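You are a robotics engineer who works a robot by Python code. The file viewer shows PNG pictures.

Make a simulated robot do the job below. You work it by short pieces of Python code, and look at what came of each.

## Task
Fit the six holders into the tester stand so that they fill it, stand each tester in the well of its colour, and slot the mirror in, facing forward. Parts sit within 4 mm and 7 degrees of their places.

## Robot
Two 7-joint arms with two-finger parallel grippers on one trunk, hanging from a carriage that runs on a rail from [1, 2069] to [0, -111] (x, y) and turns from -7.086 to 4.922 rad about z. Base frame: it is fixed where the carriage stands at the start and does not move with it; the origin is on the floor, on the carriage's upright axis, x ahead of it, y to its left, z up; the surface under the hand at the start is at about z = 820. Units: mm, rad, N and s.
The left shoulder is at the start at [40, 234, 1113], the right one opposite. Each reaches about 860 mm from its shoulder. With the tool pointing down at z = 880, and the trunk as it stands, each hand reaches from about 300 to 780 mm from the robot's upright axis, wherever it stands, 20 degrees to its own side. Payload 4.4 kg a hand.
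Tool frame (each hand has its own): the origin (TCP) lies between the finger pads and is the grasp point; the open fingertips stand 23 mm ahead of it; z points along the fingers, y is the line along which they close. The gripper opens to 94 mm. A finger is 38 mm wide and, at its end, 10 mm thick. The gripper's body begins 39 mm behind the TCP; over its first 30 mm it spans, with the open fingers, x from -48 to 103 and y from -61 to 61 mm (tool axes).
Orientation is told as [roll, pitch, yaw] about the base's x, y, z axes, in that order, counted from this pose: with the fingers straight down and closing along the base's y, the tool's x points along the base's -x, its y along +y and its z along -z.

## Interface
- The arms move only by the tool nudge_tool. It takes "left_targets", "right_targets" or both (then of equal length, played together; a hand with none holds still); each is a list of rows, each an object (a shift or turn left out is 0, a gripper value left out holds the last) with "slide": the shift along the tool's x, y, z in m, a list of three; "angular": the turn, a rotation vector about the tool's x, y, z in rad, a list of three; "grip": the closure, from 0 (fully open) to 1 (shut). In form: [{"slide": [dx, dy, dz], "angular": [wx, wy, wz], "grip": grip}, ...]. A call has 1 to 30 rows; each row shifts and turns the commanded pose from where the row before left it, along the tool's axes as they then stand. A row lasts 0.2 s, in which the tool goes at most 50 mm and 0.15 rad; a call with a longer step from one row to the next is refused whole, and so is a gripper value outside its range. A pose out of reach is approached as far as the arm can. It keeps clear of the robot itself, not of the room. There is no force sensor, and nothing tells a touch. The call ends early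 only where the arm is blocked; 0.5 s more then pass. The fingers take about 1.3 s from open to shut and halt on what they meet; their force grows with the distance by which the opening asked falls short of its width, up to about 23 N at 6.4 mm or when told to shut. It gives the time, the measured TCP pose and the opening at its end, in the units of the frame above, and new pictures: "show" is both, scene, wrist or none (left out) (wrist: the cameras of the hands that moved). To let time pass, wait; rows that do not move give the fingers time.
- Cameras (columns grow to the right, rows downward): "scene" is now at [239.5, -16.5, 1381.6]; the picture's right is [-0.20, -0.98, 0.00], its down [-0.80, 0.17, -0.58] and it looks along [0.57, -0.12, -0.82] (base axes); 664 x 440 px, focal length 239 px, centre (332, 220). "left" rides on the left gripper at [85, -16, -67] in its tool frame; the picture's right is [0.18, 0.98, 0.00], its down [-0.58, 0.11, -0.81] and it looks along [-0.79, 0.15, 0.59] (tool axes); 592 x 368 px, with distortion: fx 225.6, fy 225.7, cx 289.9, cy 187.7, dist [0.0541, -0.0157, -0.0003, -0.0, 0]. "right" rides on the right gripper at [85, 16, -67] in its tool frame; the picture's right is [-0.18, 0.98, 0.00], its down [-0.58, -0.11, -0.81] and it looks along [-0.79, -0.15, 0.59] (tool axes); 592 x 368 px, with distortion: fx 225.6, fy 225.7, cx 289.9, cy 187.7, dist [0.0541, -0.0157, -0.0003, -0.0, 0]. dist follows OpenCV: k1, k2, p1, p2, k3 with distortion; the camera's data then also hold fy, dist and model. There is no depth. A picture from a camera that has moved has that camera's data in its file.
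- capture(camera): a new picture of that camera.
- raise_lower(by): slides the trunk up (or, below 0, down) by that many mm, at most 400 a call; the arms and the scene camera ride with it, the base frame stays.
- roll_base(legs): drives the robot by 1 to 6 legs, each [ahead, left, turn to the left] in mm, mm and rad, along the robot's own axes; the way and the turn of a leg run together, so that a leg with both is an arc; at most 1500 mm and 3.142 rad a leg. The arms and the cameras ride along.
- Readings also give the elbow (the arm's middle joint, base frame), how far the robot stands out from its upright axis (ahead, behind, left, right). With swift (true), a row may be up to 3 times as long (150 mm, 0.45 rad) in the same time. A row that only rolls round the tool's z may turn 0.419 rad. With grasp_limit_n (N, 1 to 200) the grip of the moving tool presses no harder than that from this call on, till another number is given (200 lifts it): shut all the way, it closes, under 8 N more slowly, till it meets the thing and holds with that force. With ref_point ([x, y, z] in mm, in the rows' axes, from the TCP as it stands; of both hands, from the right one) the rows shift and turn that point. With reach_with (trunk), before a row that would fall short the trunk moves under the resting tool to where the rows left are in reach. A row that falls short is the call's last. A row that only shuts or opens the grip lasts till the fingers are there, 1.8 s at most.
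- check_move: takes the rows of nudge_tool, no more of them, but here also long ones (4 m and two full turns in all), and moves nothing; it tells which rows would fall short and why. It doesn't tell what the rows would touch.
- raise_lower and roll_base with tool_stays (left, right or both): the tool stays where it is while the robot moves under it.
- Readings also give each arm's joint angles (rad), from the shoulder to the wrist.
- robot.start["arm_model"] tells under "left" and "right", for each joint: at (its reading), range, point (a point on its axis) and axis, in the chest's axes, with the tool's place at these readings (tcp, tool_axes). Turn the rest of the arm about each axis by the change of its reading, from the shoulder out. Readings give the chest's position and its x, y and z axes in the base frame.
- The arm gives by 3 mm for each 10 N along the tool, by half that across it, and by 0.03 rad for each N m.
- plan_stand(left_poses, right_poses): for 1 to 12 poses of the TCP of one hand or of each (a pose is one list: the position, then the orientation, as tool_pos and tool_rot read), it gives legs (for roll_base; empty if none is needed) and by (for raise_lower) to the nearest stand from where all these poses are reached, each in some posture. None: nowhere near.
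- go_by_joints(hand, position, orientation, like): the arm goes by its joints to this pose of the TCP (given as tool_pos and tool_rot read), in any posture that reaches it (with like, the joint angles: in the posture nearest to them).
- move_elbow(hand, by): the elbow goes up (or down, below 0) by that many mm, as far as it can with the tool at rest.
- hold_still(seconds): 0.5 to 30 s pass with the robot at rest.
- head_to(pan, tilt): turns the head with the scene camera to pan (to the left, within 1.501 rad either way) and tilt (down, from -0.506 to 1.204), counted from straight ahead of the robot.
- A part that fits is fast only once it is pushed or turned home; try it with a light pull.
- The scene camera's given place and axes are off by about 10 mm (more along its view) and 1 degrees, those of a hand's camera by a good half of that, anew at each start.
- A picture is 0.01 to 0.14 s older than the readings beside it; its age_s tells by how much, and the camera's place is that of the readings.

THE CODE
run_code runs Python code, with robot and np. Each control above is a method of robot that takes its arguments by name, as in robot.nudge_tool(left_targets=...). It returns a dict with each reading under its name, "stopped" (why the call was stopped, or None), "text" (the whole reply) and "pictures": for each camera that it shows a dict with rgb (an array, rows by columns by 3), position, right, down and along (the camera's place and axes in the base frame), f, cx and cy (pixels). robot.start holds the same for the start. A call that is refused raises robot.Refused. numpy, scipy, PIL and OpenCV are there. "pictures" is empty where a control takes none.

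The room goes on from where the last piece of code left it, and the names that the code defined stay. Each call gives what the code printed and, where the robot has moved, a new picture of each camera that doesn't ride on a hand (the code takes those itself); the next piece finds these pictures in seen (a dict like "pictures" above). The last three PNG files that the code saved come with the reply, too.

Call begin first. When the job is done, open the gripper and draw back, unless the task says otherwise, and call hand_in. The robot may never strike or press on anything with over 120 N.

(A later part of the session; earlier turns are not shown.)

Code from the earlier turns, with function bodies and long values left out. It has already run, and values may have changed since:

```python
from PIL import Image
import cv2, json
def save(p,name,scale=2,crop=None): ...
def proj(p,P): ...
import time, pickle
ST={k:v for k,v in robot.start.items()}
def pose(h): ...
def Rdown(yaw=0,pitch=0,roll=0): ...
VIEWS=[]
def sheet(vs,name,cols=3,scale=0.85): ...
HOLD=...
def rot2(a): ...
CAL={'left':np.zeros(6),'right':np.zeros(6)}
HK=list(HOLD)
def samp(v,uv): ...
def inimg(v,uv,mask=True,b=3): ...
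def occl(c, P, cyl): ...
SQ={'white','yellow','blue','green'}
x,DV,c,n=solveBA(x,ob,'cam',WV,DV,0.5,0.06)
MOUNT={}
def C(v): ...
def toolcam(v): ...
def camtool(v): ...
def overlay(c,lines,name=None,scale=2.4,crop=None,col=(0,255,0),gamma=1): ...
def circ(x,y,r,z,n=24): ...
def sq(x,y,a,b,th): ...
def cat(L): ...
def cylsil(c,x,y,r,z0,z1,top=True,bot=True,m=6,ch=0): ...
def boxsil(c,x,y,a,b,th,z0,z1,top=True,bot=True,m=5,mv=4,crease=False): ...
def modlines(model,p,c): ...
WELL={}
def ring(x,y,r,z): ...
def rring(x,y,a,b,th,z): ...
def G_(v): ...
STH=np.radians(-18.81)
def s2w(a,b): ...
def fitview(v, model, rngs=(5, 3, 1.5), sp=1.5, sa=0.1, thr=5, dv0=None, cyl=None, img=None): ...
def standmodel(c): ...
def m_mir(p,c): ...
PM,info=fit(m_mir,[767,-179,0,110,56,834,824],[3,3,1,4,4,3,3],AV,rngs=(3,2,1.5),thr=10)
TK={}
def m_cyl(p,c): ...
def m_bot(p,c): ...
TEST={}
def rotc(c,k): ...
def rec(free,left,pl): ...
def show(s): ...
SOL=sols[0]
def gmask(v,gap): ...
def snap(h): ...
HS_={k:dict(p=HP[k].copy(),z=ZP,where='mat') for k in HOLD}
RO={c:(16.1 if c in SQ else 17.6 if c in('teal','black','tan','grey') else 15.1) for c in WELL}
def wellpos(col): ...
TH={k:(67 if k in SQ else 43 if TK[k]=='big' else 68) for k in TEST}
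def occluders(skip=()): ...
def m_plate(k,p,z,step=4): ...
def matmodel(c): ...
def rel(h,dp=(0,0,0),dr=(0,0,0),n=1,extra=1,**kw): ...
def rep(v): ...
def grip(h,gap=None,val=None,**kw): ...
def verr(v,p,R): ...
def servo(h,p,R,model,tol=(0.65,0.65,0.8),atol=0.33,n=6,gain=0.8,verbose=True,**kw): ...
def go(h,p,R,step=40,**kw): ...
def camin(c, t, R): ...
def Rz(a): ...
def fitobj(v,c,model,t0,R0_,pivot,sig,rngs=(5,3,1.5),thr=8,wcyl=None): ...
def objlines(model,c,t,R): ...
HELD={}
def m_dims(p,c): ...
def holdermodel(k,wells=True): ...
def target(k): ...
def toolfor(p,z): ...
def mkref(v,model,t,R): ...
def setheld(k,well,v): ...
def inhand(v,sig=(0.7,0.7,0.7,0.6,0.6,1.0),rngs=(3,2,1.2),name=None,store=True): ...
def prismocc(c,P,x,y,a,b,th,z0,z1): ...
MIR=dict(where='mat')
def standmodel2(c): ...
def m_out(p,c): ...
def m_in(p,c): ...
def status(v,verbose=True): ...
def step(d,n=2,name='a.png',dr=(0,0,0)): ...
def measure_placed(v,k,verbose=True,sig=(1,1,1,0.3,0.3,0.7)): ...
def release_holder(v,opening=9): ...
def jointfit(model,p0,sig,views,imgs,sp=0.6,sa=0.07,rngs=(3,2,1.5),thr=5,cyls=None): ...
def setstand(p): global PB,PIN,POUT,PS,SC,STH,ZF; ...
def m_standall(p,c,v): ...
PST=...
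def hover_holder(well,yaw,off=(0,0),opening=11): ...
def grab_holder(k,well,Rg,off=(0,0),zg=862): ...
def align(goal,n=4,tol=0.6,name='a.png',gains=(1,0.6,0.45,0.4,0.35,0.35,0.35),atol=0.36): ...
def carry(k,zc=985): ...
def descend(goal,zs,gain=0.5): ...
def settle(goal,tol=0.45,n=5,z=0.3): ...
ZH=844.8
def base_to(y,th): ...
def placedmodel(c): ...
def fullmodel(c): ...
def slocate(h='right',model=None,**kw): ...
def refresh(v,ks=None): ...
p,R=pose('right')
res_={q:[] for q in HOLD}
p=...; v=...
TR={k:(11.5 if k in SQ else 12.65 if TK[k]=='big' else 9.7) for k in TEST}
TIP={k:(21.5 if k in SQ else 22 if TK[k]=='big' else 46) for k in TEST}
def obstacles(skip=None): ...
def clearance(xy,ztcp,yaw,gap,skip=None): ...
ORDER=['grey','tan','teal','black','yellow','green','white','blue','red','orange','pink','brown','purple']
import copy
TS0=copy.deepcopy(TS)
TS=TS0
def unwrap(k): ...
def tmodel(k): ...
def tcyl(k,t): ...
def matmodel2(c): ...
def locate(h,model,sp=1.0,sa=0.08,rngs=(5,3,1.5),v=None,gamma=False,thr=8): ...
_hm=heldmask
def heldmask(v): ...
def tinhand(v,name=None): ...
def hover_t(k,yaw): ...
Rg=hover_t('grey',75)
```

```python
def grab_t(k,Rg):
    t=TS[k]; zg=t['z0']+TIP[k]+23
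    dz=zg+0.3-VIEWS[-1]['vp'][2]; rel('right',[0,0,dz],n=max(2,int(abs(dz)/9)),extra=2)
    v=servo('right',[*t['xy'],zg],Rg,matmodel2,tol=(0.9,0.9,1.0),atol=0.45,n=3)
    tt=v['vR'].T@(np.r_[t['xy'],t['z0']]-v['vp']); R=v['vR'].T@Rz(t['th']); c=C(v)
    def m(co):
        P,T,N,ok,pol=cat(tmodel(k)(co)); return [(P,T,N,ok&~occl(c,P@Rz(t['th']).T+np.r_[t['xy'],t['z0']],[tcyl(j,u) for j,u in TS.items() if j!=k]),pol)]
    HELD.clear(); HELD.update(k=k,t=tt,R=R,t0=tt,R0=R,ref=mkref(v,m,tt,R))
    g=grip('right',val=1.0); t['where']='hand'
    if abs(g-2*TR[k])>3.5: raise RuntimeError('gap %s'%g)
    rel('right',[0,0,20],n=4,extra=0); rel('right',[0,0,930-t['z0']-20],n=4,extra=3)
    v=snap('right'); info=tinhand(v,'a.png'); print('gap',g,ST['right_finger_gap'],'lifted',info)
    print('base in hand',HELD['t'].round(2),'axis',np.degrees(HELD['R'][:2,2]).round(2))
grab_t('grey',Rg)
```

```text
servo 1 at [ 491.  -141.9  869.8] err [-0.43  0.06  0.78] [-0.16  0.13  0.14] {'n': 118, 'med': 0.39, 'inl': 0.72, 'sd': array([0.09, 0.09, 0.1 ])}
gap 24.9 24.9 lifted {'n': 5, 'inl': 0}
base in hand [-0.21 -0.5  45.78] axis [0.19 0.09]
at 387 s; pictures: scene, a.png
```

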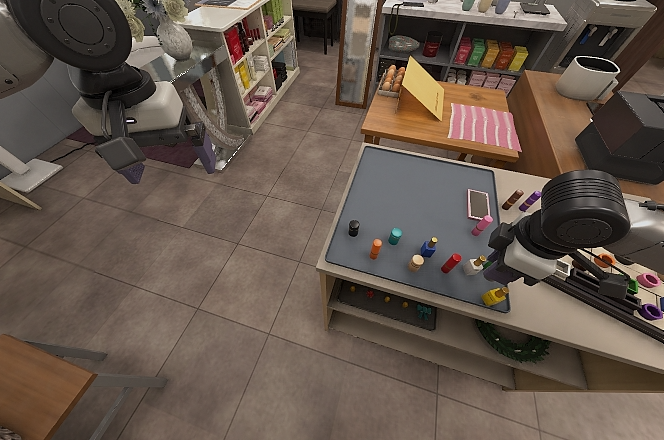

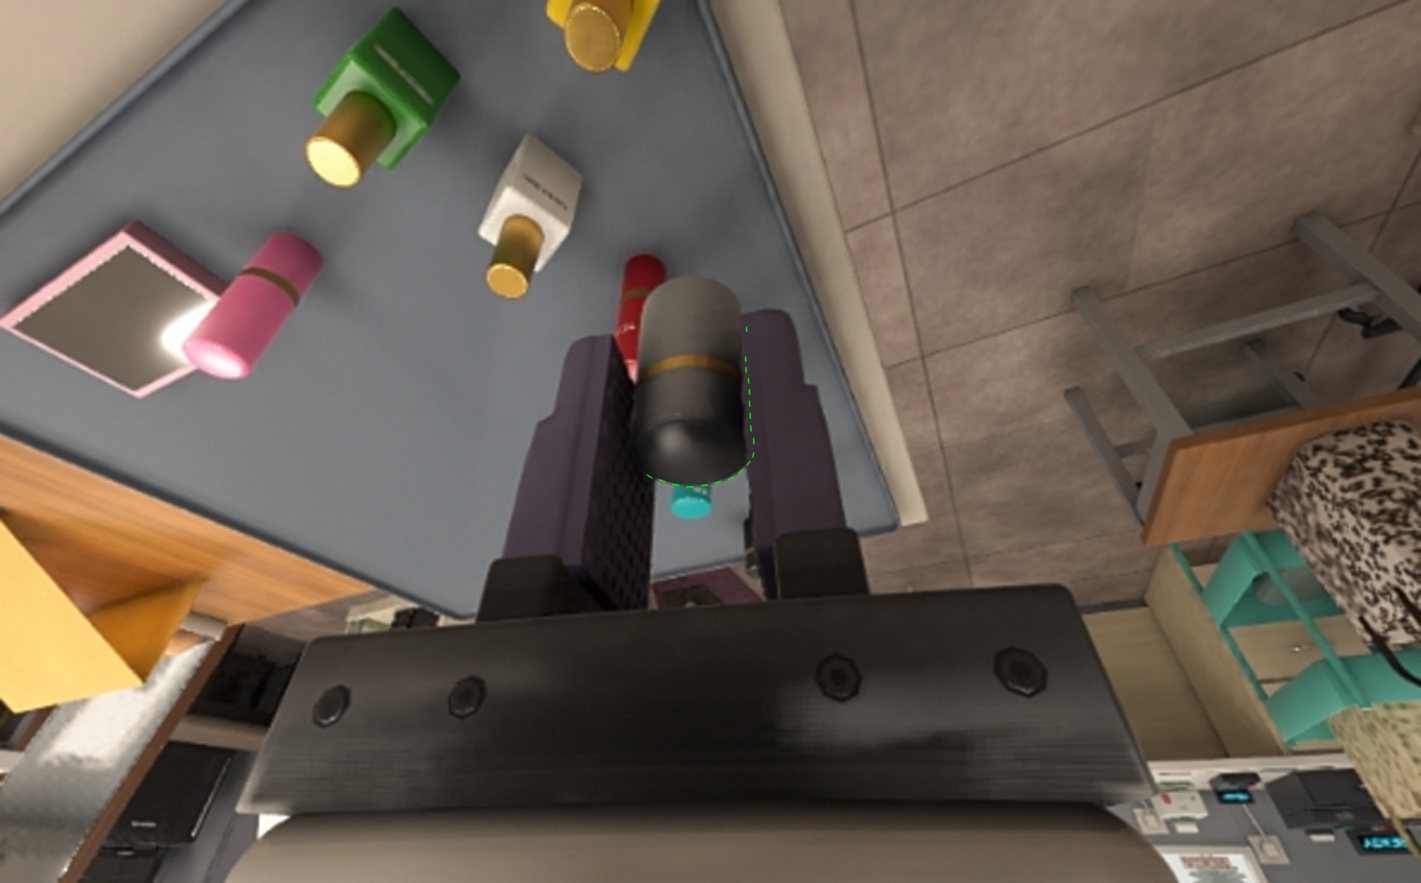

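```python
def tinhand(v,name=None):
    k=HELD['k']; m=tmodel(k); c=toolcam(v); t0=HELD['t0'].copy(); t0[1]=-0.2
    t,R,info=fitobj(v,c,m,t0,HELD['R0'],np.array([0,0,TIP[k]+10.]),(0.5,0.5,0.3,0.5,0.5,1 if k in SQ else 0.01),(3,2,1.3),thr=6)
    if name: overlay(c,objlines(m,c,t,R),name,2.4)
    HELD.update(t=t,R=R); return info
print(tinhand(VIEWS[-1],'b.png'),HELD['t'],np.degrees(HELD['R'][:2,2]).round(2))
def tstatus(v,verbose=True):
    k=HELD['k']; info=tinhand(v); xy,z,hk=wellpos(k); b=v['vp']+v['vR']@HELD['t']; Rw=v['vR']@HELD['R']
    e=b-np.r_[xy,z]; tilt=np.degrees(np.cross([0,0,1],Rw[:,2]))
    yaw=np.degrees((np.arctan2(Rw[1,0],Rw[0,0])-HS_[hk]['p'][2]+np.pi/4)%(np.pi/2)-np.pi/4) if k in SQ else 0
    v['e'],v['a']=e,np.r_[tilt[:2],yaw]
    if verbose: print(v['id'],k,'off',e.round(2),'rot',v['a'].round(2),'| hand',HELD['t'].round(2),info['n'],info['inl'],'| dv',DV[v['id']][:3].round(1),v['info'].get('n'),v['info'].get('inl'))
    return e,v['a']
def carry_t(k,yaw):
    xy,z,hk=wellpos(k); Rt=Rdown(yaw); off=Rt@HELD['t']; print('clearance',clearance(xy,z+TIP[k]+23,yaw,2*TR[k]+8,k))
    go('right',np.r_[xy,932]-off,Rt,step=30,verbose=False)
    go('right',np.r_[xy,z+38]-off,Rt,step=15,verbose=False)
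    for i,(h,tol) in enumerate([(24,0)]+[(23,0.75)]*4):
        v=slocate(name='a.png'); e,a=tstatus(v); d=e-[0,0,h]
        if v['info'].get('inl',0)<0.6 or np.abs(d[:2]).max()>6: raise RuntimeError('poor fit')
        if (np.abs(d[:2]).max()<tol and abs(d[2])<2.5 and np.abs(a).max()<1.0) or i==4: break
        g=[1,0.6,0.5,0.4][i]
        rel('right',-d*[g,g,1],-a*g*(np.abs(a)>0.5),n=3 if i==0 else 1,extra=2)
    return v
v=carry_t('grey',55)
```

```text
{'n': 17, 'med': 0.16, 'inl': 1.0, 'd': array([ 0.55, -0.7 ,  0.27, -0.53, -0.1 ,  0.  ]), 'sd': array([0.23, 0.25, 0.2 , 0.41, 0.44, 0.01])} [ 0.599 -1.039 45.508] [-0.3   0.32]
clearance (5.0, 'wgrey')
207 grey off [-1.32  1.09 36.84] rot [-0.5   0.12  0.  ] | hand [ 0.51 -0.92 45.66] 18 1.0 | dv [ 1.3 -0.7 -1.4] 137 0.98
208 grey off [ 0.28  0.32 24.59] rot [0.   0.25 0.  ] | hand [ 0.43 -1.   45.62] 15 0.87 | dv [ 1.1 -0.6 -0.3] 129 0.95
at 393 s; pictures: scene, b.png, a.png
```

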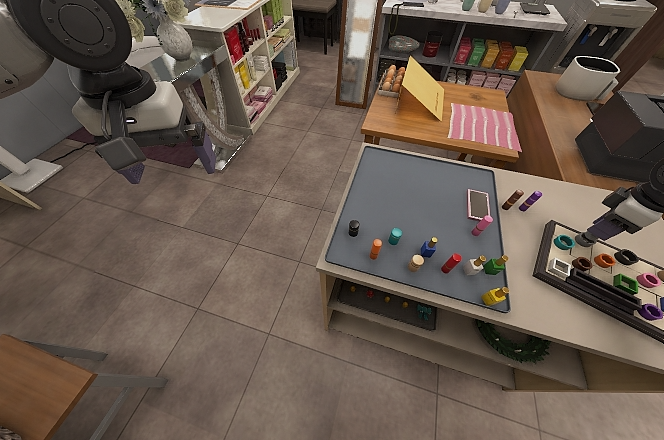

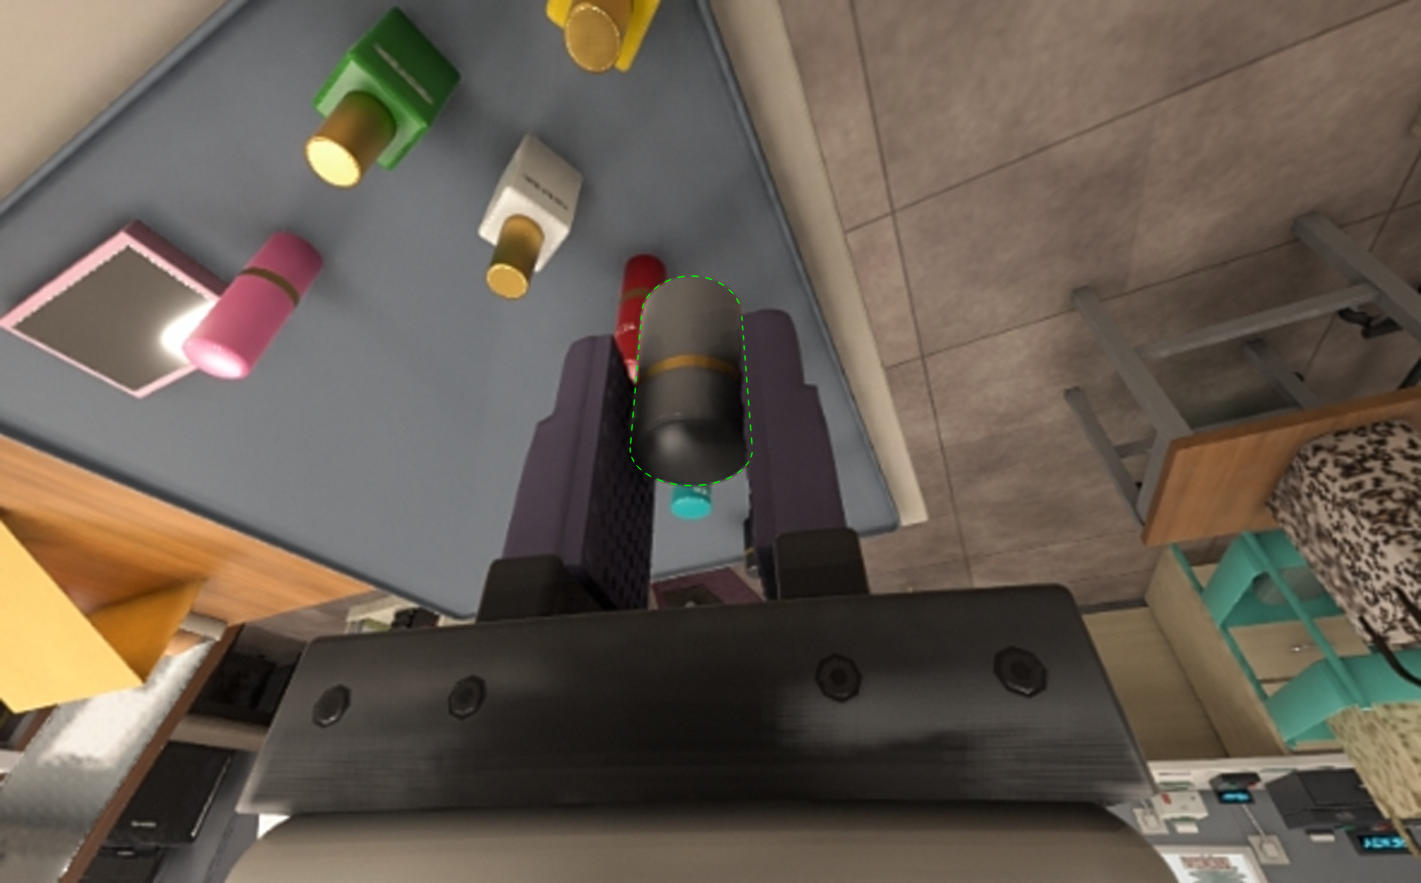

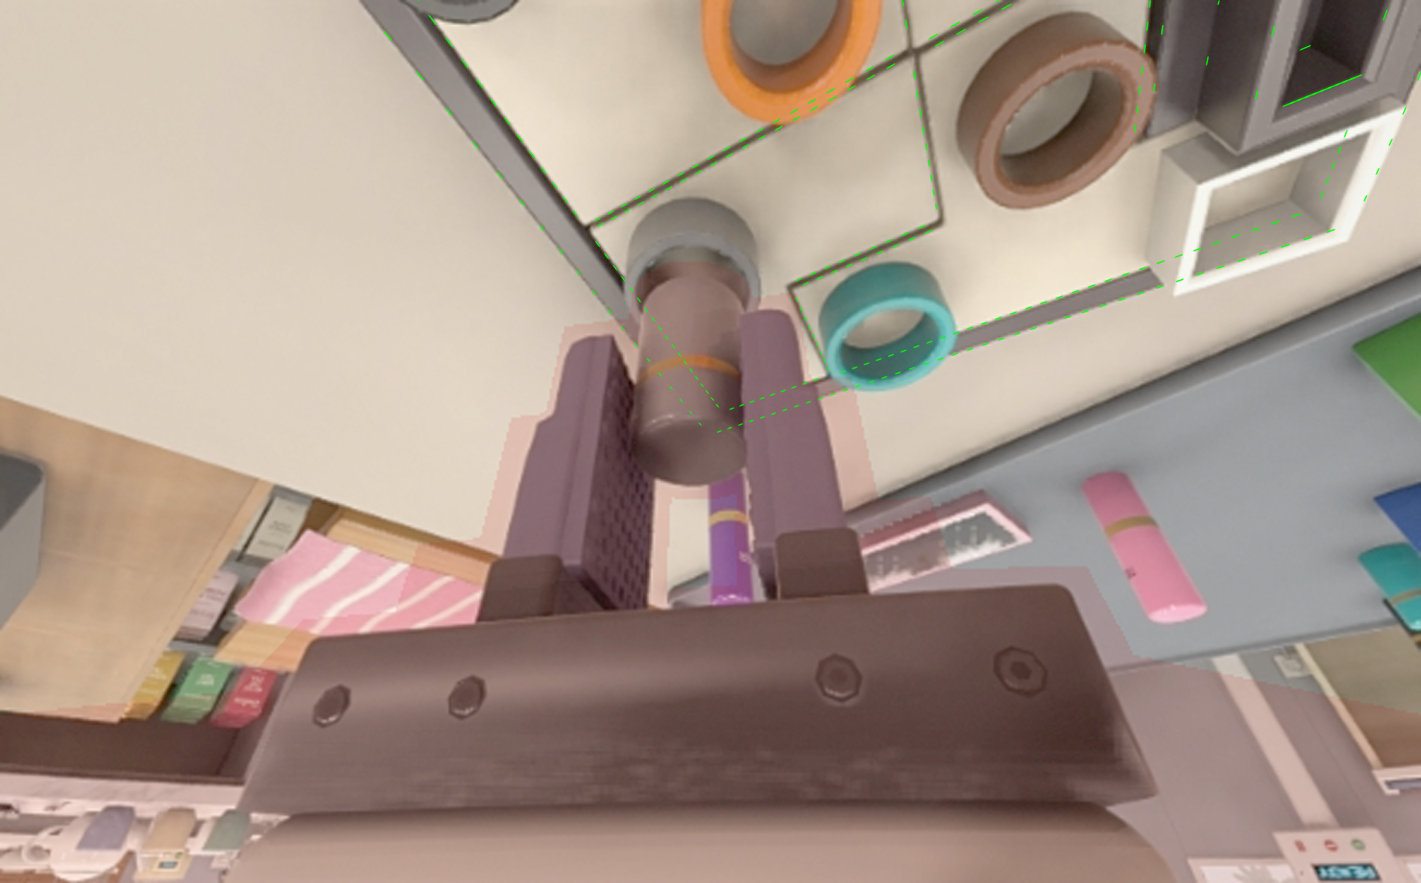

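```python
def insert_t():
    k=HELD['k']; v=VIEWS[-1]; t_ref=HELD['t'].copy()
    for h in(19,13.5,7,0.3):
        d=np.r_[-v['e'][:2]*0.4,h-v['e'][2]]
        rel('right',d,n=2,extra=2); v=slocate(name='a.png'); e,a=tstatus(v)
        if e[2]>h+2.2 or np.linalg.norm(HELD['t']-t_ref)>1.8: print('TOUCH?'); return False
    if v['e'][2]>1.2:
        rel('right',[0,0,0.3-v['e'][2]],n=1,extra=2); v=slocate(name='a.png'); tstatus(v)
    return True
def release_t():
    k=HELD['k']; v=VIEWS[-1]; xy,z,hk=wellpos(k); b=v['vp']+v['vR']@HELD['t']
    grip('right',2*TR[k]+9); TS[k].update(xy=b[:2],z0=z,th=HS_[hk]['p'][2],where='stand'); HELD.clear()
    rel('right',[0,0,30],n=5,extra=0); rel('right',[0,0,965-v['vp'][2]-30],n=2,extra=3)
    v=slocate(); check_t(v,k,'b.png'); return v
def check_t(v,k,name=None):
    t=TS[k]; xy,z,hk=wellpos(k); c=C(v); R0_=Rz(t['th']); t0=np.r_[xy,z]
    def m(co):
        P,T,N,ok,pol=cat(tmodel(k)(co)); return [(P,T,N,ok&~occl(co,P,[(0,0,RO[k]*(1.42 if k in SQ else 1)+1,0,18)]),pol)]
    tt,R,info=fitobj(v,c,m,t0,R0_,np.zeros(3),(1,1,1,0.7,0.7,2 if k in SQ else .01),(4,2.5,1.5),thr=8,wcyl=[tcyl(j,u) for j,u in TS.items() if j!=k and u['where']=='stand'])
    print('  ',k,'in well:',info)
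    if name: overlay(c,objlines(m,c,tt,R),name,2.4)
    return info
if insert_t(): v=release_t()
```

```text
209 grey off [-0.    0.26 17.47] rot [0.15 0.28 0.  ] | hand [ 0.47 -0.97 45.62] 18 0.94 | dv [ 1.4  0.2 -0.4] 131 0.96
210 grey off [ 0.16 -0.27 13.7 ] rot [-0.22  0.45  0.  ] | hand [ 1.11 -0.8  45.65] 17 0.65 | dv [ 0.3 -1.   0.7] 138 0.93
211 grey off [0.44 0.17 6.37] rot [ 0.15 -0.09  0.  ] | hand [-0.11 -1.38 45.7 ] 9 1.0 | dv [-0.2 -0.9 -0.8] 137 0.93
212 grey off [0.13 0.36 1.52] rot [0.32 0.09 0.  ] | hand [-0.07 -0.91 45.74] 7 0 | dv [ 0.4 -0.6  0.4] 132 0.93
213 grey off [0.24 0.43 1.46] rot [0.35 0.12 0.  ] | hand [-0.1  -0.78 45.75] 6 0 | dv [ 0.5 -0.6  0.4] 135 0.94
   grey in well: {'n': 26, 'med': 0.29, 'inl': 0.77, 'd': array([ 0.39,  0.31,  1.73, -0.05,  0.15,  0.  ]), 'sd': array([0.54, 0.38, 0.68, 0.54, 0.63, 0.01])}
at 401 s; pictures: scene, a.png, b.png
```

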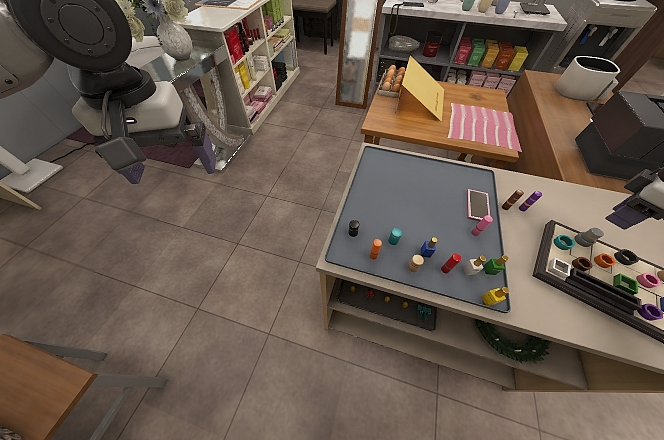

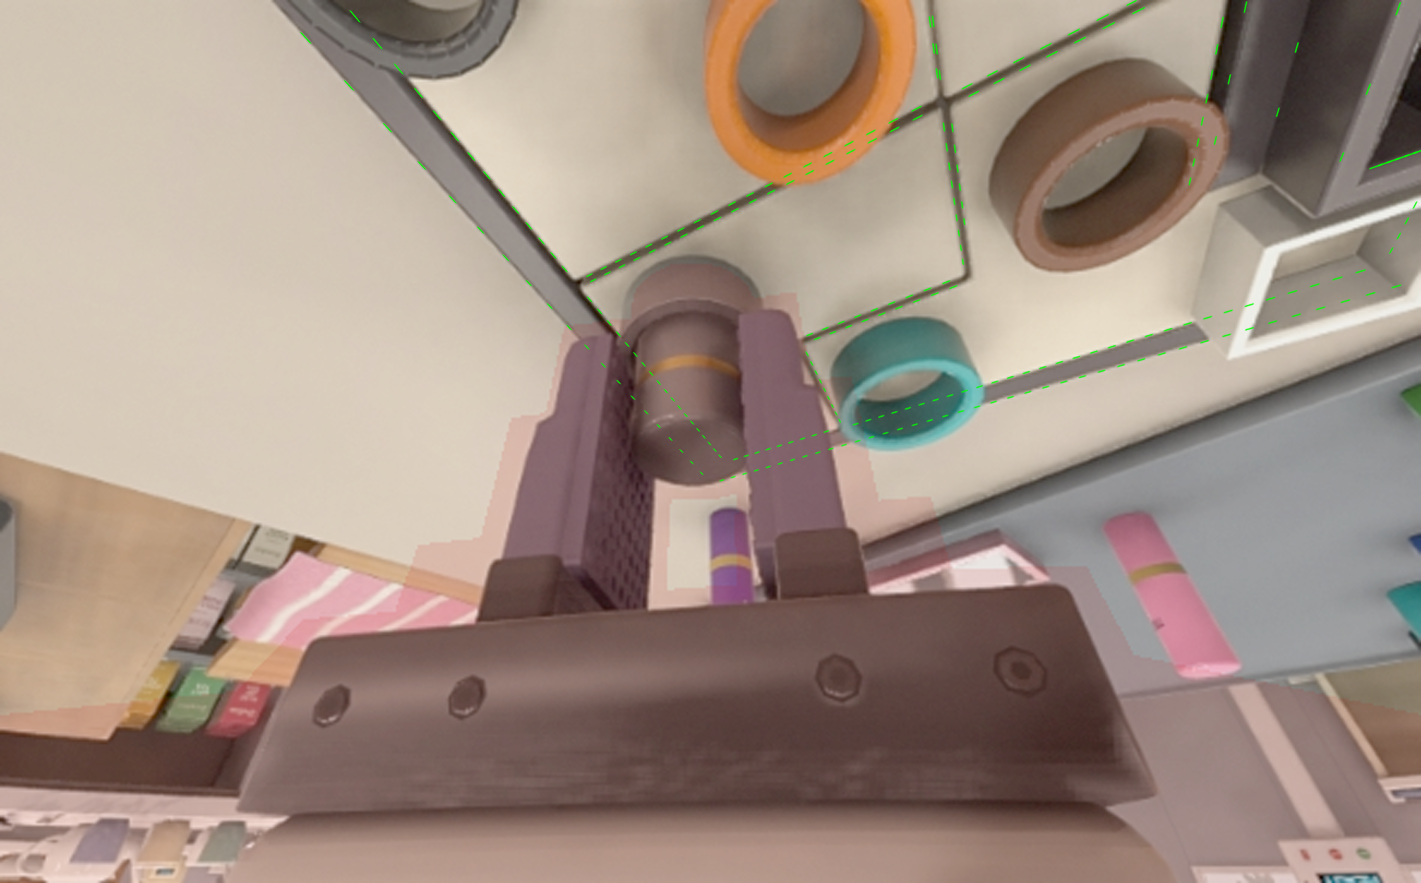

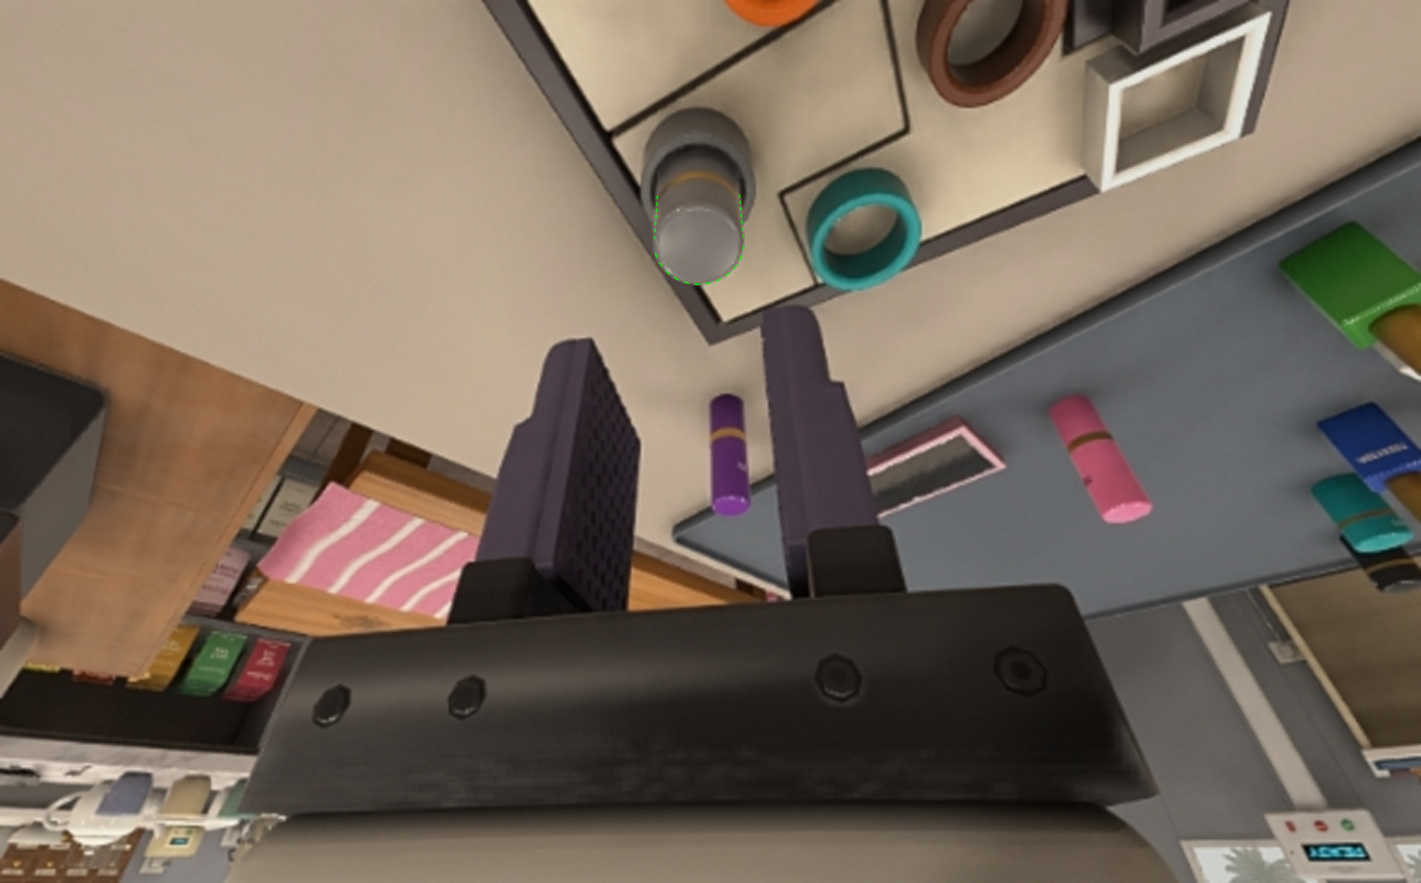

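```python
def tstatus(v,verbose=True,refit=True):
    k=HELD['k']; info=tinhand(v) if refit else dict(n=0,inl=0); xy,z,hk=wellpos(k); b=v['vp']+v['vR']@HELD['t']; Rw=v['vR']@HELD['R']
    e=b-np.r_[xy,z]; tilt=np.degrees(np.cross([0,0,1],Rw[:,2]))
    yaw=np.degrees((np.arctan2(Rw[1,0],Rw[0,0])-HS_[hk]['p'][2]+np.pi/4)%(np.pi/2)-np.pi/4) if k in SQ else 0
    v['e'],v['a']=e,np.r_[tilt[:2],yaw]
    if verbose: print(v['id'],k,'off',e.round(2),'rot',v['a'].round(2),('| hand',HELD['t'].round(2),info['n'],info['inl']) if refit else '','| dv',DV[v['id']][:3].round(1),v['info'].get('n'),v['info'].get('inl'))
    return e,v['a']
def insert_t():
    k=HELD['k']; v=VIEWS[-1]
    for h in(19,13.5,7,1.3):
        d=np.r_[-np.clip(v['e'][:2],-2,2)*0.4,np.clip(h-v['e'][2],-8,0)]
        rel('right',d,n=2,extra=2); v=slocate(name='a.png'); e,a=tstatus(v,refit=False)
        if e[2]>h+2.2: print('TOUCH?'); return False
    if v['e'][2]>2.2:
        rel('right',[0,0,1.3-v['e'][2]],n=1,extra=2); v=slocate(name='a.png'); tstatus(v,refit=False)
    return True
def do_t(k,py,qy):
    Rg=hover_t(k,py); grab_t(k,Rg); Image.open('a.png').save('c.png')
    v=carry_t(k,qy)
    if np.abs(v['e'][:2]).max()>1.3: print('not aligned'); return
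    if insert_t(): release_t()
do_t('tan',-55,105)
```

```text
clearance (14.9, 'blue')
servo 1 at [521.4 -22.4 925.7] err [ 0.85 -0.55 -0.33] [ 0.14 -0.11  0.13] {'n': 136, 'med': 0.22, 'inl': 0.93, 'sd': array([0.2 , 0.16, 0.16])}
[1.134, 1.012, -1.103, 2.107, 1.419, -1.759, 2.499]
servo 1 at [520.9 -21.4 868.9] err [ 0.41  0.5  -0.13] [ 0.09 -0.05  0.01] {'n': 92, 'med': 0.23, 'inl': 0.84, 'sd': array([0.16, 0.14, 0.14])}
gap 24.8 24.8 lifted {'n': 16, 'med': 0.14, 'inl': 1.0, 'd': array([-0.59, -0.09,  0.1 ,  0.06,  0.28, -0.  ]), 'sd': array([0.23, 0.26, 0.2 , 0.44, 0.43, 0.01])}
base in hand [ 0.18 -0.85 44.76] axis [-0.16  0.29]
clearance (5.0, 'wtan')
220 tan off [ 1.39  0.76 38.03] rot [-0.04 -0.64  0.  ] ('| hand', array([ 0.07, -0.68, 44.82]), 12, 1.0) | dv [ 1.  -0.8  0.3] 117 0.9
221 tan off [ 0.87 -1.52 25.45] rot [ 0.21 -0.06  0.  ] ('| hand', array([ 0.09, -0.67, 44.8 ]), 15, 1.0) | dv [ 1.8 -1.2  1.1] 105 0.91
222 tan off [-0.11 -0.46 21.35] rot [ 0.32 -0.05  0.  ] ('| hand', array([ 0.11, -0.71, 44.74]), 16, 1.0) | dv [ 1.4 -1.3 -0.5] 109 0.83
223 tan off [-1.03 -0.74 19.94] rot [ 0.19 -0.1   0.  ]  | dv [ 1.4 -1.4  1.4] 107 0.89
224 tan off [ 0.62 -0.28 14.23] rot [0.14 0.02 0.  ]  | dv [ 2.3 -0.7  1.1] 126 0.81
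225 tan off [ 0.46 -0.57  7.07] rot [ 0.18 -0.02  0.  ]  | dv [ 2.  -2.2  1.1] 116 0.76
226 tan off [ 0.44 -0.65  3.07] rot [0.19 0.01 0.  ]  | dv [ 2.4 -1.2  0.7] 115 0.78
227 tan off [ 0.82 -1.18  3.13] rot [ 0.23 -0.02  0.  ]  | dv [ 2.5 -1.3  0.8] 120 0.76
   tan in well: {'n': 20, 'med': 0.45, 'inl': 0.65, 'd': array([ 0.52,  0.37,  1.2 , -0.11,  0.16,  0.  ]), 'sd': array([0.55, 0.36, 0.69, 0.55, 0.64, 0.01])}
at 432 s; pictures: scene, c.png, a.png, b.png
```

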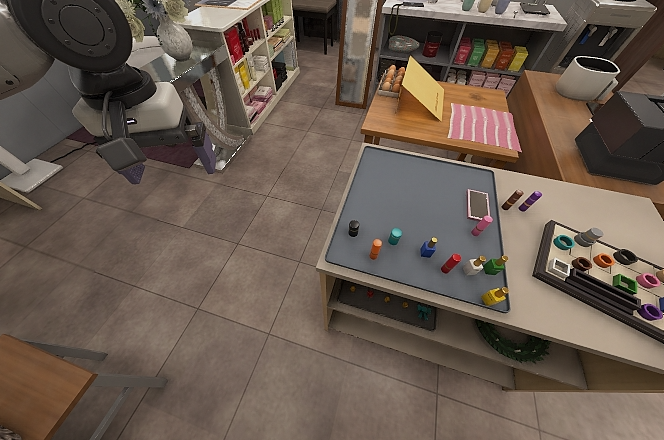

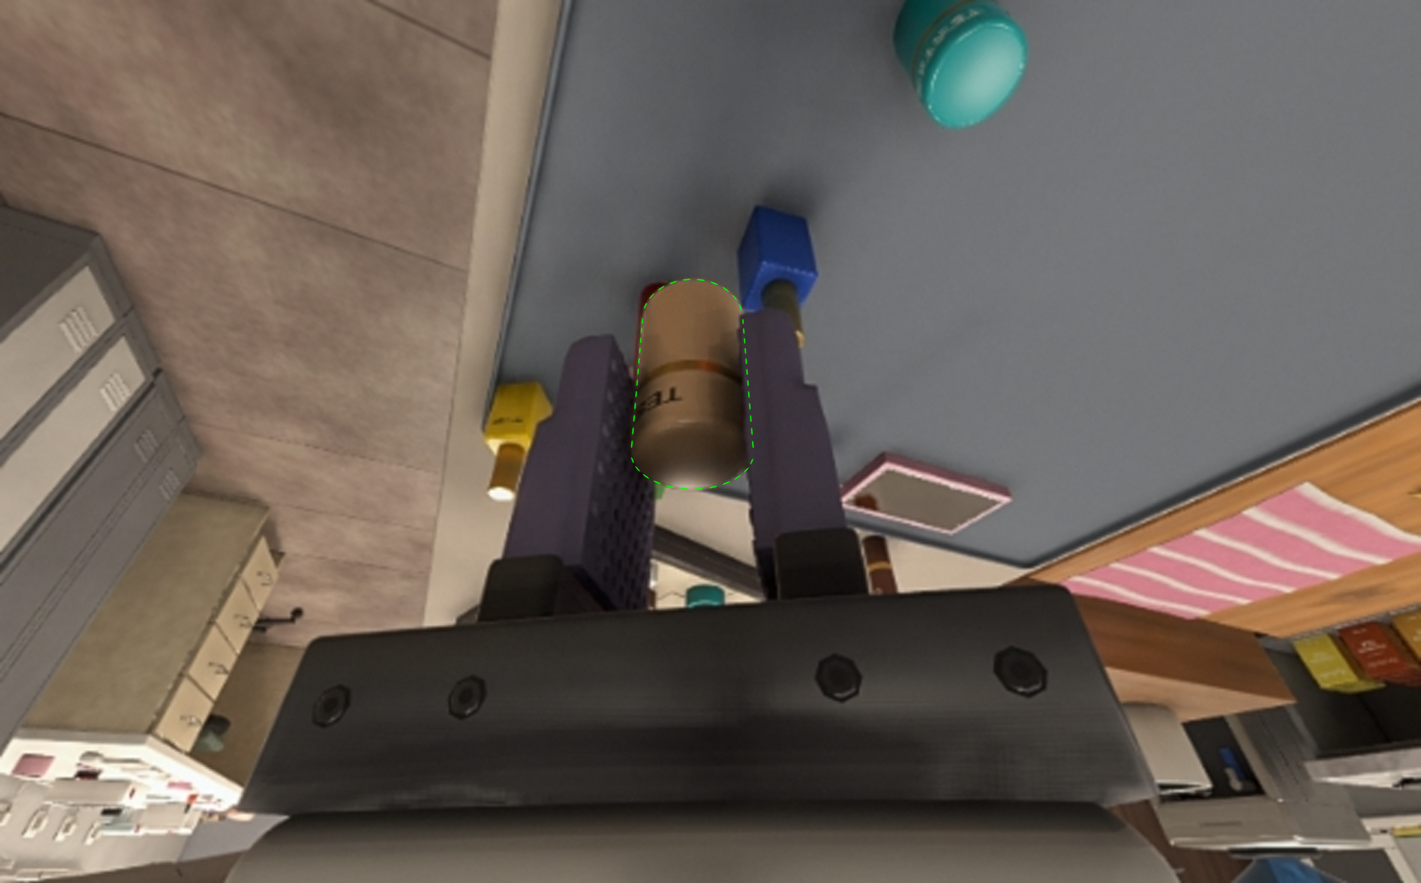

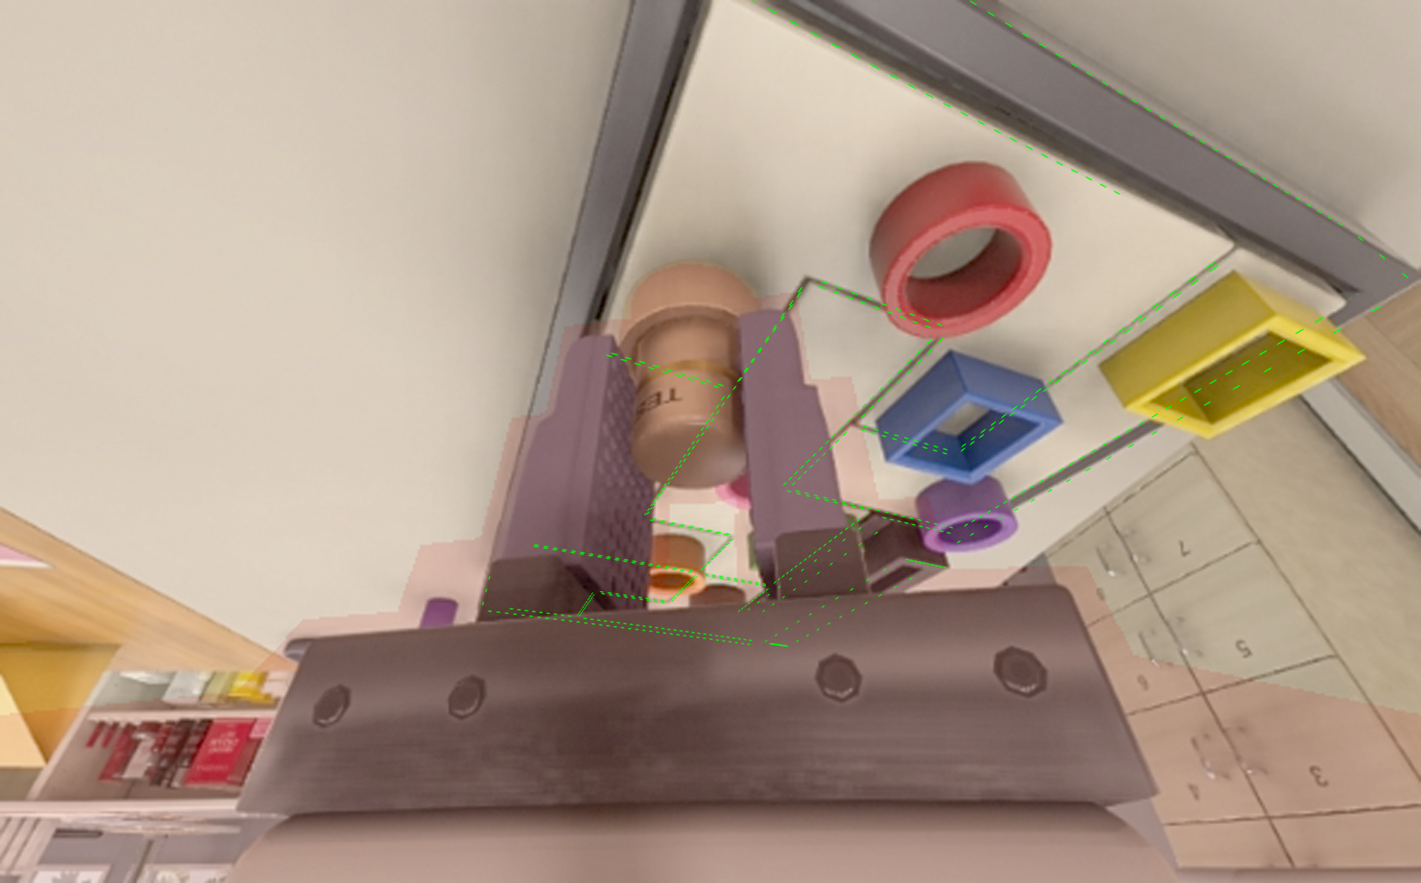

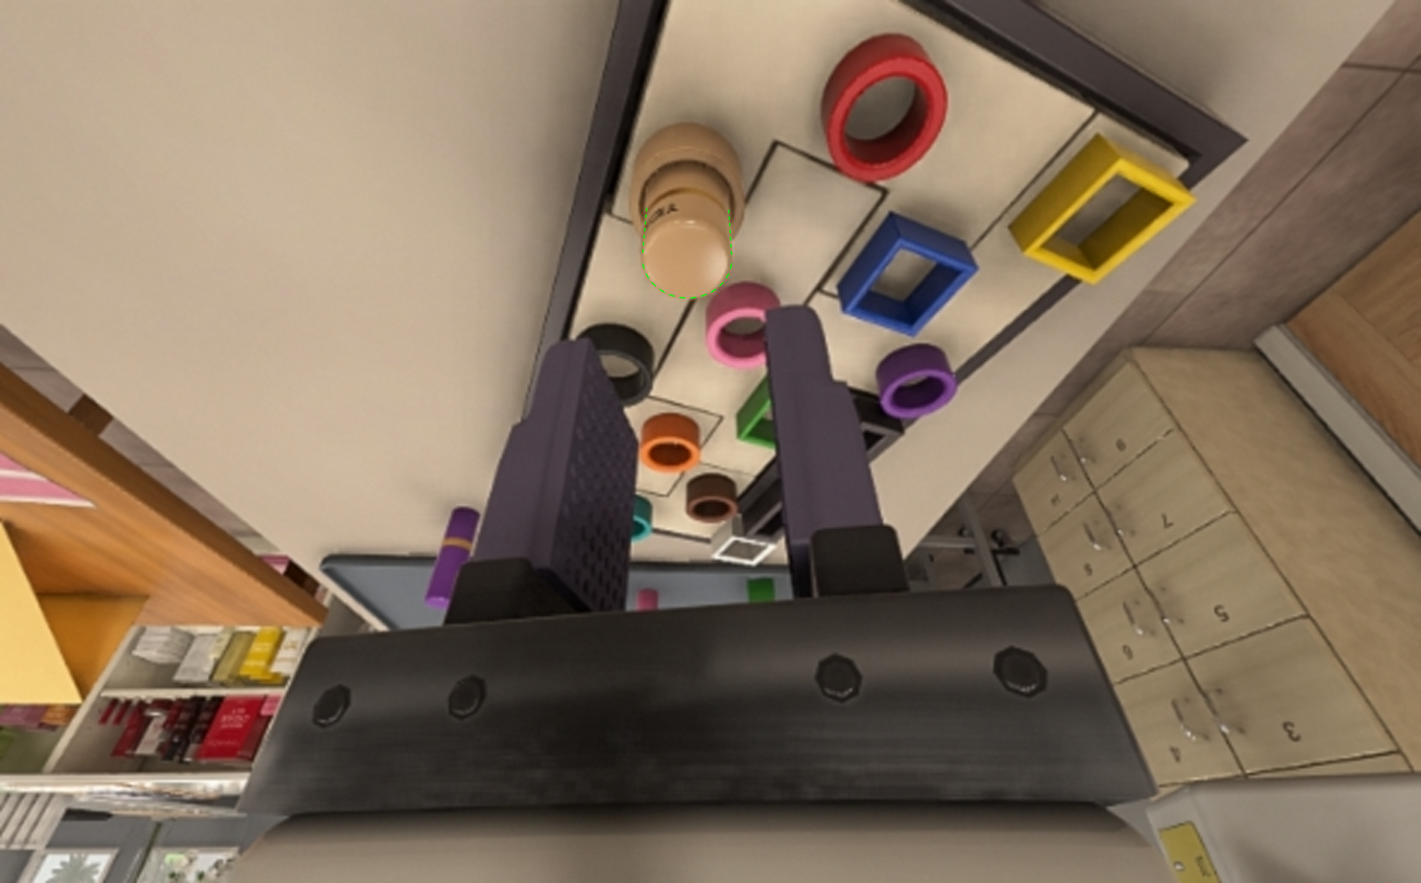

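```python
WD=dict(hr=16.6,hs=17.0,rs=15.06,rb=17.6,sq=32.0)
def wellsmodel(c,ts=None):
    L=[]; bx,by=s2w(-63,42); blk=[(bx,by,24,125,STH,846,863.6)]+([(bx,by,12,112,STH,846,907)] if MIR['where']=='stand' else [])
    W={col:wellpos(col) for col in WELL}; ts=ts if ts is not None else [k for k,t in TS.items() if t['where']=='stand']
    for col,(xy,z,k) in W.items():
        if np.linalg.norm(c['position']-np.r_[xy,z])>330: far=True
        else: far=False
        th=HS_[k]['p'][2]
        M=boxsil(c,*xy,WD['sq'],WD['sq'],th,z,z+WD['hs'],mv=3) if col in SQ else cylsil(c,*xy,WD['rb'] if RO[col]>17 else WD['rs'],z,z+WD['hr'],m=3)
        P,T,N,ok,pol=cat(M); ok=ok&(not far)
        cy=[(*W[j][0],RO[j]*(1.42 if j in SQ else 1)+1.5,z+0.5,z+18) for j in W if j!=col]+[(*W[j][0],TR[j]*(1.42 if j in SQ else 1)+2.5,z,z+(41.5 if j in SQ else TH[j]+3)) for j in ts]+[(*W[j][0],9,z,z+70) for j in ts if j in SQ]
        ok=ok&~occl(c,P,cy)
        for b in blk: ok=ok&~prismocc(c,P,*b)
        L.append((P,T,N,ok,pol))
    return L
def fullmodel(c,ts=None):
    cy=occluders(); return [(P,T,N,ok&~occl(c,P,cy),pol) for P,T,N,ok,pol in standmodel2(c)]+wellsmodel(c,ts)
def locate(h,model,sp=1.0,sa=0.08,rngs=(5,3,1.5),v=None,gamma=False,thr=8):
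    v=v or snap(h)
    d,info=fitview(v,model,rngs,sp,sa,thr,cyl=None,img=G_(v) if gamma else None); DV[v['id']]=d
    v['vp'],v['vR']=camtool(v); v['info']=info
    return v
HP0={k:HS_[k]['p'].copy() for k in HK}
def m_all(p,c,v):
    for i,k in enumerate(HK): HS_[k]['p']=HP0[k]+np.r_[p[3*i:3*i+2],np.radians(p[3*i+2])]; HS_[k]['z']=p[18]
    WD.update(hr=p[19],hs=p[20],rs=p[21],rb=p[22],sq=p[23])
    key=('sm',v['id'],tuple(c['position'].round(3)))
    if key not in CACHE: cy=occluders(); CACHE[key]=[(P,T,N,ok&~occl(c,P,cy),pol) for P,T,N,ok,pol in standmodel2(c)]
    return CACHE[key]+wellsmodel(c,[k for k,i in(('grey',209),('tan',223)) if v['id']>=i])
CACHE={}; t0=time.time()
vs=[VIEWS[i] for i in(198,199,200,201,207,214,220,228)]; print([(v['id'],v['tp'].round()) for v in vs])
p,dvs,info=jointfit(m_all,np.r_[np.zeros(18),ZH,16.6,17,15.06,17.6,32],[.7,.7,.3]*6+[.5]*6,vs,[G_(v) for v in vs],rngs=(3,1.5))
print(p,info,time.time()-t0); m_all(p,C(vs[0]),vs[0]); DV.update(dvs)
for i in dvs: print(i,dvs[i].round(2))
for k in HK:
    cen=np.mean(HOLD[k]['cells'],0)*42; tg=target(k); q=HS_[k]['p']
    print(k,(rot2(STH).T@(rot2(q[2])@cen+q[:2]-rot2(tg[2])@cen-tg[:2])).round(2),np.degrees((q[2]-tg[2]+np.pi)%(2*np.pi)-np.pi).round(2))
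for i in(213,227):
    v=VIEWS[i]; z=v['vp'].copy(); locate('right',fullmodel,v=v,gamma=True,thr=5); print(i,(v['vp']-z).round(2),DV[i].round(2),v['info'])
w=dict(C(VIEWS[227])); w['rgb']=G_(VIEWS[227])['rgb']; overlay(w,modlines(lambda p,c:fullmodel(c),None,w),'a.png',2.4);
```

```text
[(198, array([ 713., -423.,  932.])), (199, array([ 630., -469.,  968.])), (200, array([ 618., -402.,  964.])), (201, array([ 611., -529.,  964.])), (207, array([ 709., -419.,  928.])), (214, array([ 712., -421.,  964.])), (220, array([ 657., -579.,  928.])), (228, array([ 655., -579.,  960.]))]
[ -0.208  -0.038  -0.013  -0.596   0.076  -0.237  -0.051   0.167   0.052  -0.121   0.124   0.005  -0.69    0.258   0.     -0.255   0.367  -0.046 845.878
  15.93   15.997  15.317  17.781  32.401] {'n': 1859, 'med': np.float64(0.14), 'inl': np.float64(0.953), 'sd': array([0.07, 0.08, 0.06, 0.14, 0.07, 0.09, 0.11, 0.09, 0.08, 0.09, 0.08, 0.06, 0.1 , 0.09, 0.3 , 0.13, 0.09, 0.1 , 0.09, 0.1 , 0.12, 0.02, 0.03, 0.06])} 43.832990646362305
198 [ 0.17 -0.1  -0.77 -0.01  0.03 -0.06]
199 [ 0.13 -1.05 -0.48 -0.02  0.01  0.04]
200 [-1.21 -0.96  0.03 -0.05 -0.02 -0.05]
201 [ 0.74  1.02 -1.5   0.04 -0.01  0.  ]
207 [ 0.74 -0.44 -1.32  0.01 -0.01 -0.06]
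214 [ 0.73 -0.7   0.67  0.05 -0.01 -0.07]
220 [ 0.69  0.23  0.09  0.01 -0.02  0.02]
228 [ 1.83 -1.72  1.05  0.03 -0.   -0.03]
T [-0.15 -0.1 ] 0.19
L1 [-0.08 -0.67] 0.06
L2 [-0.57 -0.04] 0.15
U [-0.35 -0.3 ] 0.19
V [-0.8  -0.49] 0.25
N [ 0.67 -0.01] -0.18
213 [-0.18  0.15  0.28] [ 0.35 -0.58  0.64  0.14  0.06 -0.02] {'n': 127, 'med': 0.14, 'inl': 0.92, 'sd': array([0.12, 0.09, 0.1 ])}
227 [-0.7   0.31  0.2 ] [ 1.93 -1.    1.   -0.08  0.03  0.03] {'n': 138, 'med': 0.29, 'inl': 0.73, 'sd': array([0.14, 0.13, 0.17])}
at 432 s; pictures: a.png
```

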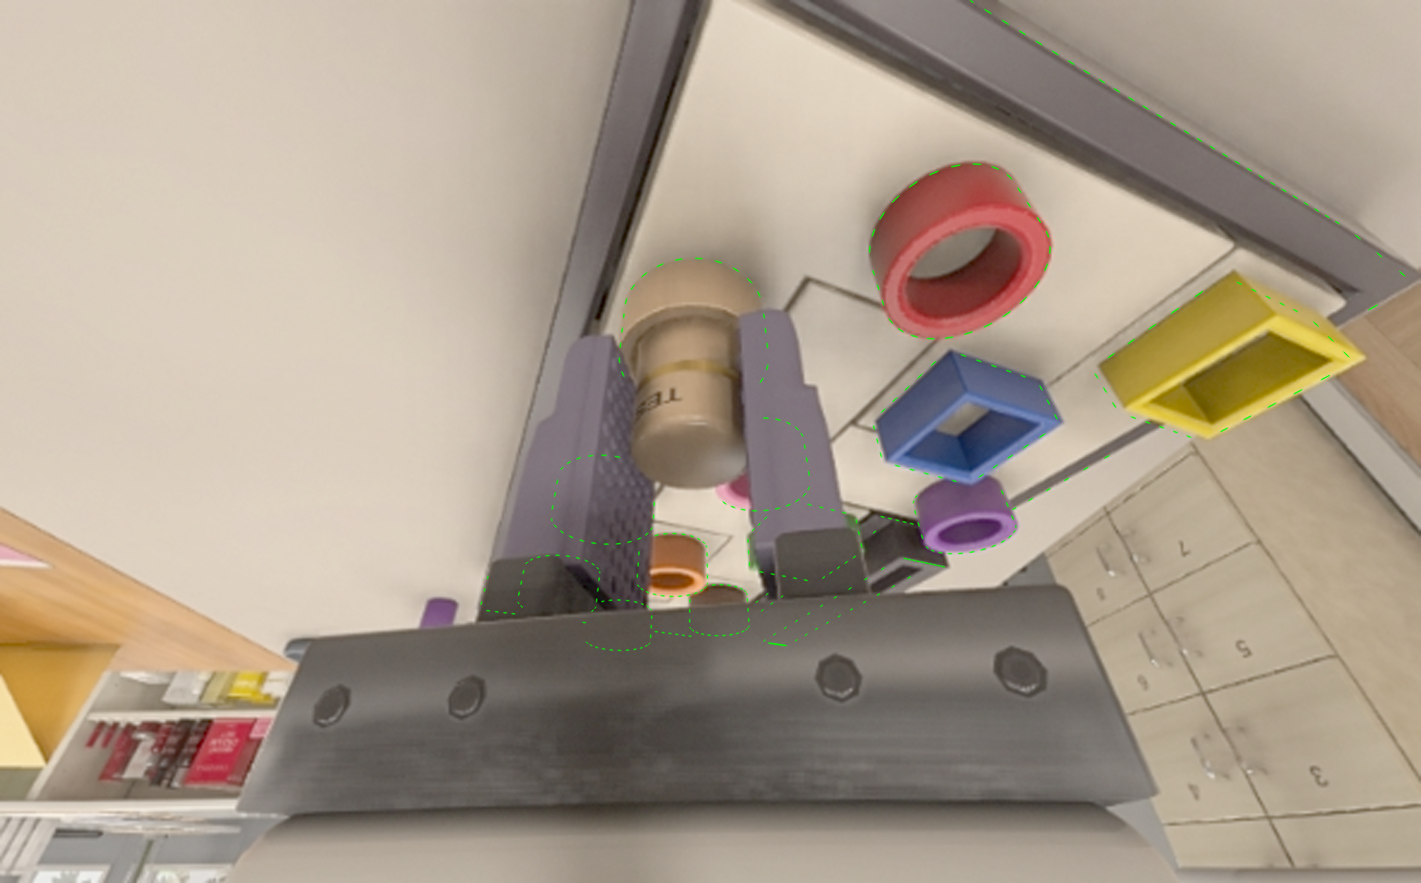

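```python
for k in('grey','tan'): TS[k]['z0']=HS_['T']['z']
def insert_t():
    k=HELD['k']; v=VIEWS[-1]
    for h in(18,12.5,6,0.3):
        d=np.r_[-np.clip(v['e'][:2],-2,2)*0.4,np.clip(h-v['e'][2],-8,0)]
        rel('right',d,n=2,extra=2); v=slocate(name='a.png'); e,a=tstatus(v,refit=False)
        if e[2]>h+2.5: print('TOUCH?'); return False
    if v['e'][2]>1.3:
        rel('right',[0,0,-1.0],n=1,extra=2); v=slocate(name='a.png'); tstatus(v,refit=False)
    return True
do_t('teal',-80,80)
```

```text
clearance (16.0, 'orange')
Traceback (most recent call last):
  File "code70", line 12, in <module>
    do_t('teal',-80,80)
    ~~~~^^^^^^^^^^^^^^^
  File "code68", line 19, in do_t
    Rg=hover_t(k,py); grab_t(k,Rg); Image.open('a.png').save('c.png')
  File "code64", line 41, in hover_t
    go('right',[*t['xy'],965],Rg,verbose=False)
    ~~^^^^^^^^^^^^^^^^^^^^^^^^^^^^^^^^^^^^^^^^^
  File "code33", line 17, in go
    if 'every row' not in t: raise RuntimeError(t)
                             ^^^^^^^^^^^^^^^^^^^^^
RuntimeError: right hand would fall short: row 9, 10 (row 9: joint 7 at its end (1 is at the shoulder); short by 60.0 mm and 0.314 rad; another posture of the arm reaches the last pose; with reach_with the robot looks for a place from which the rows are in reach)
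at 432 s; pictures: scene
```

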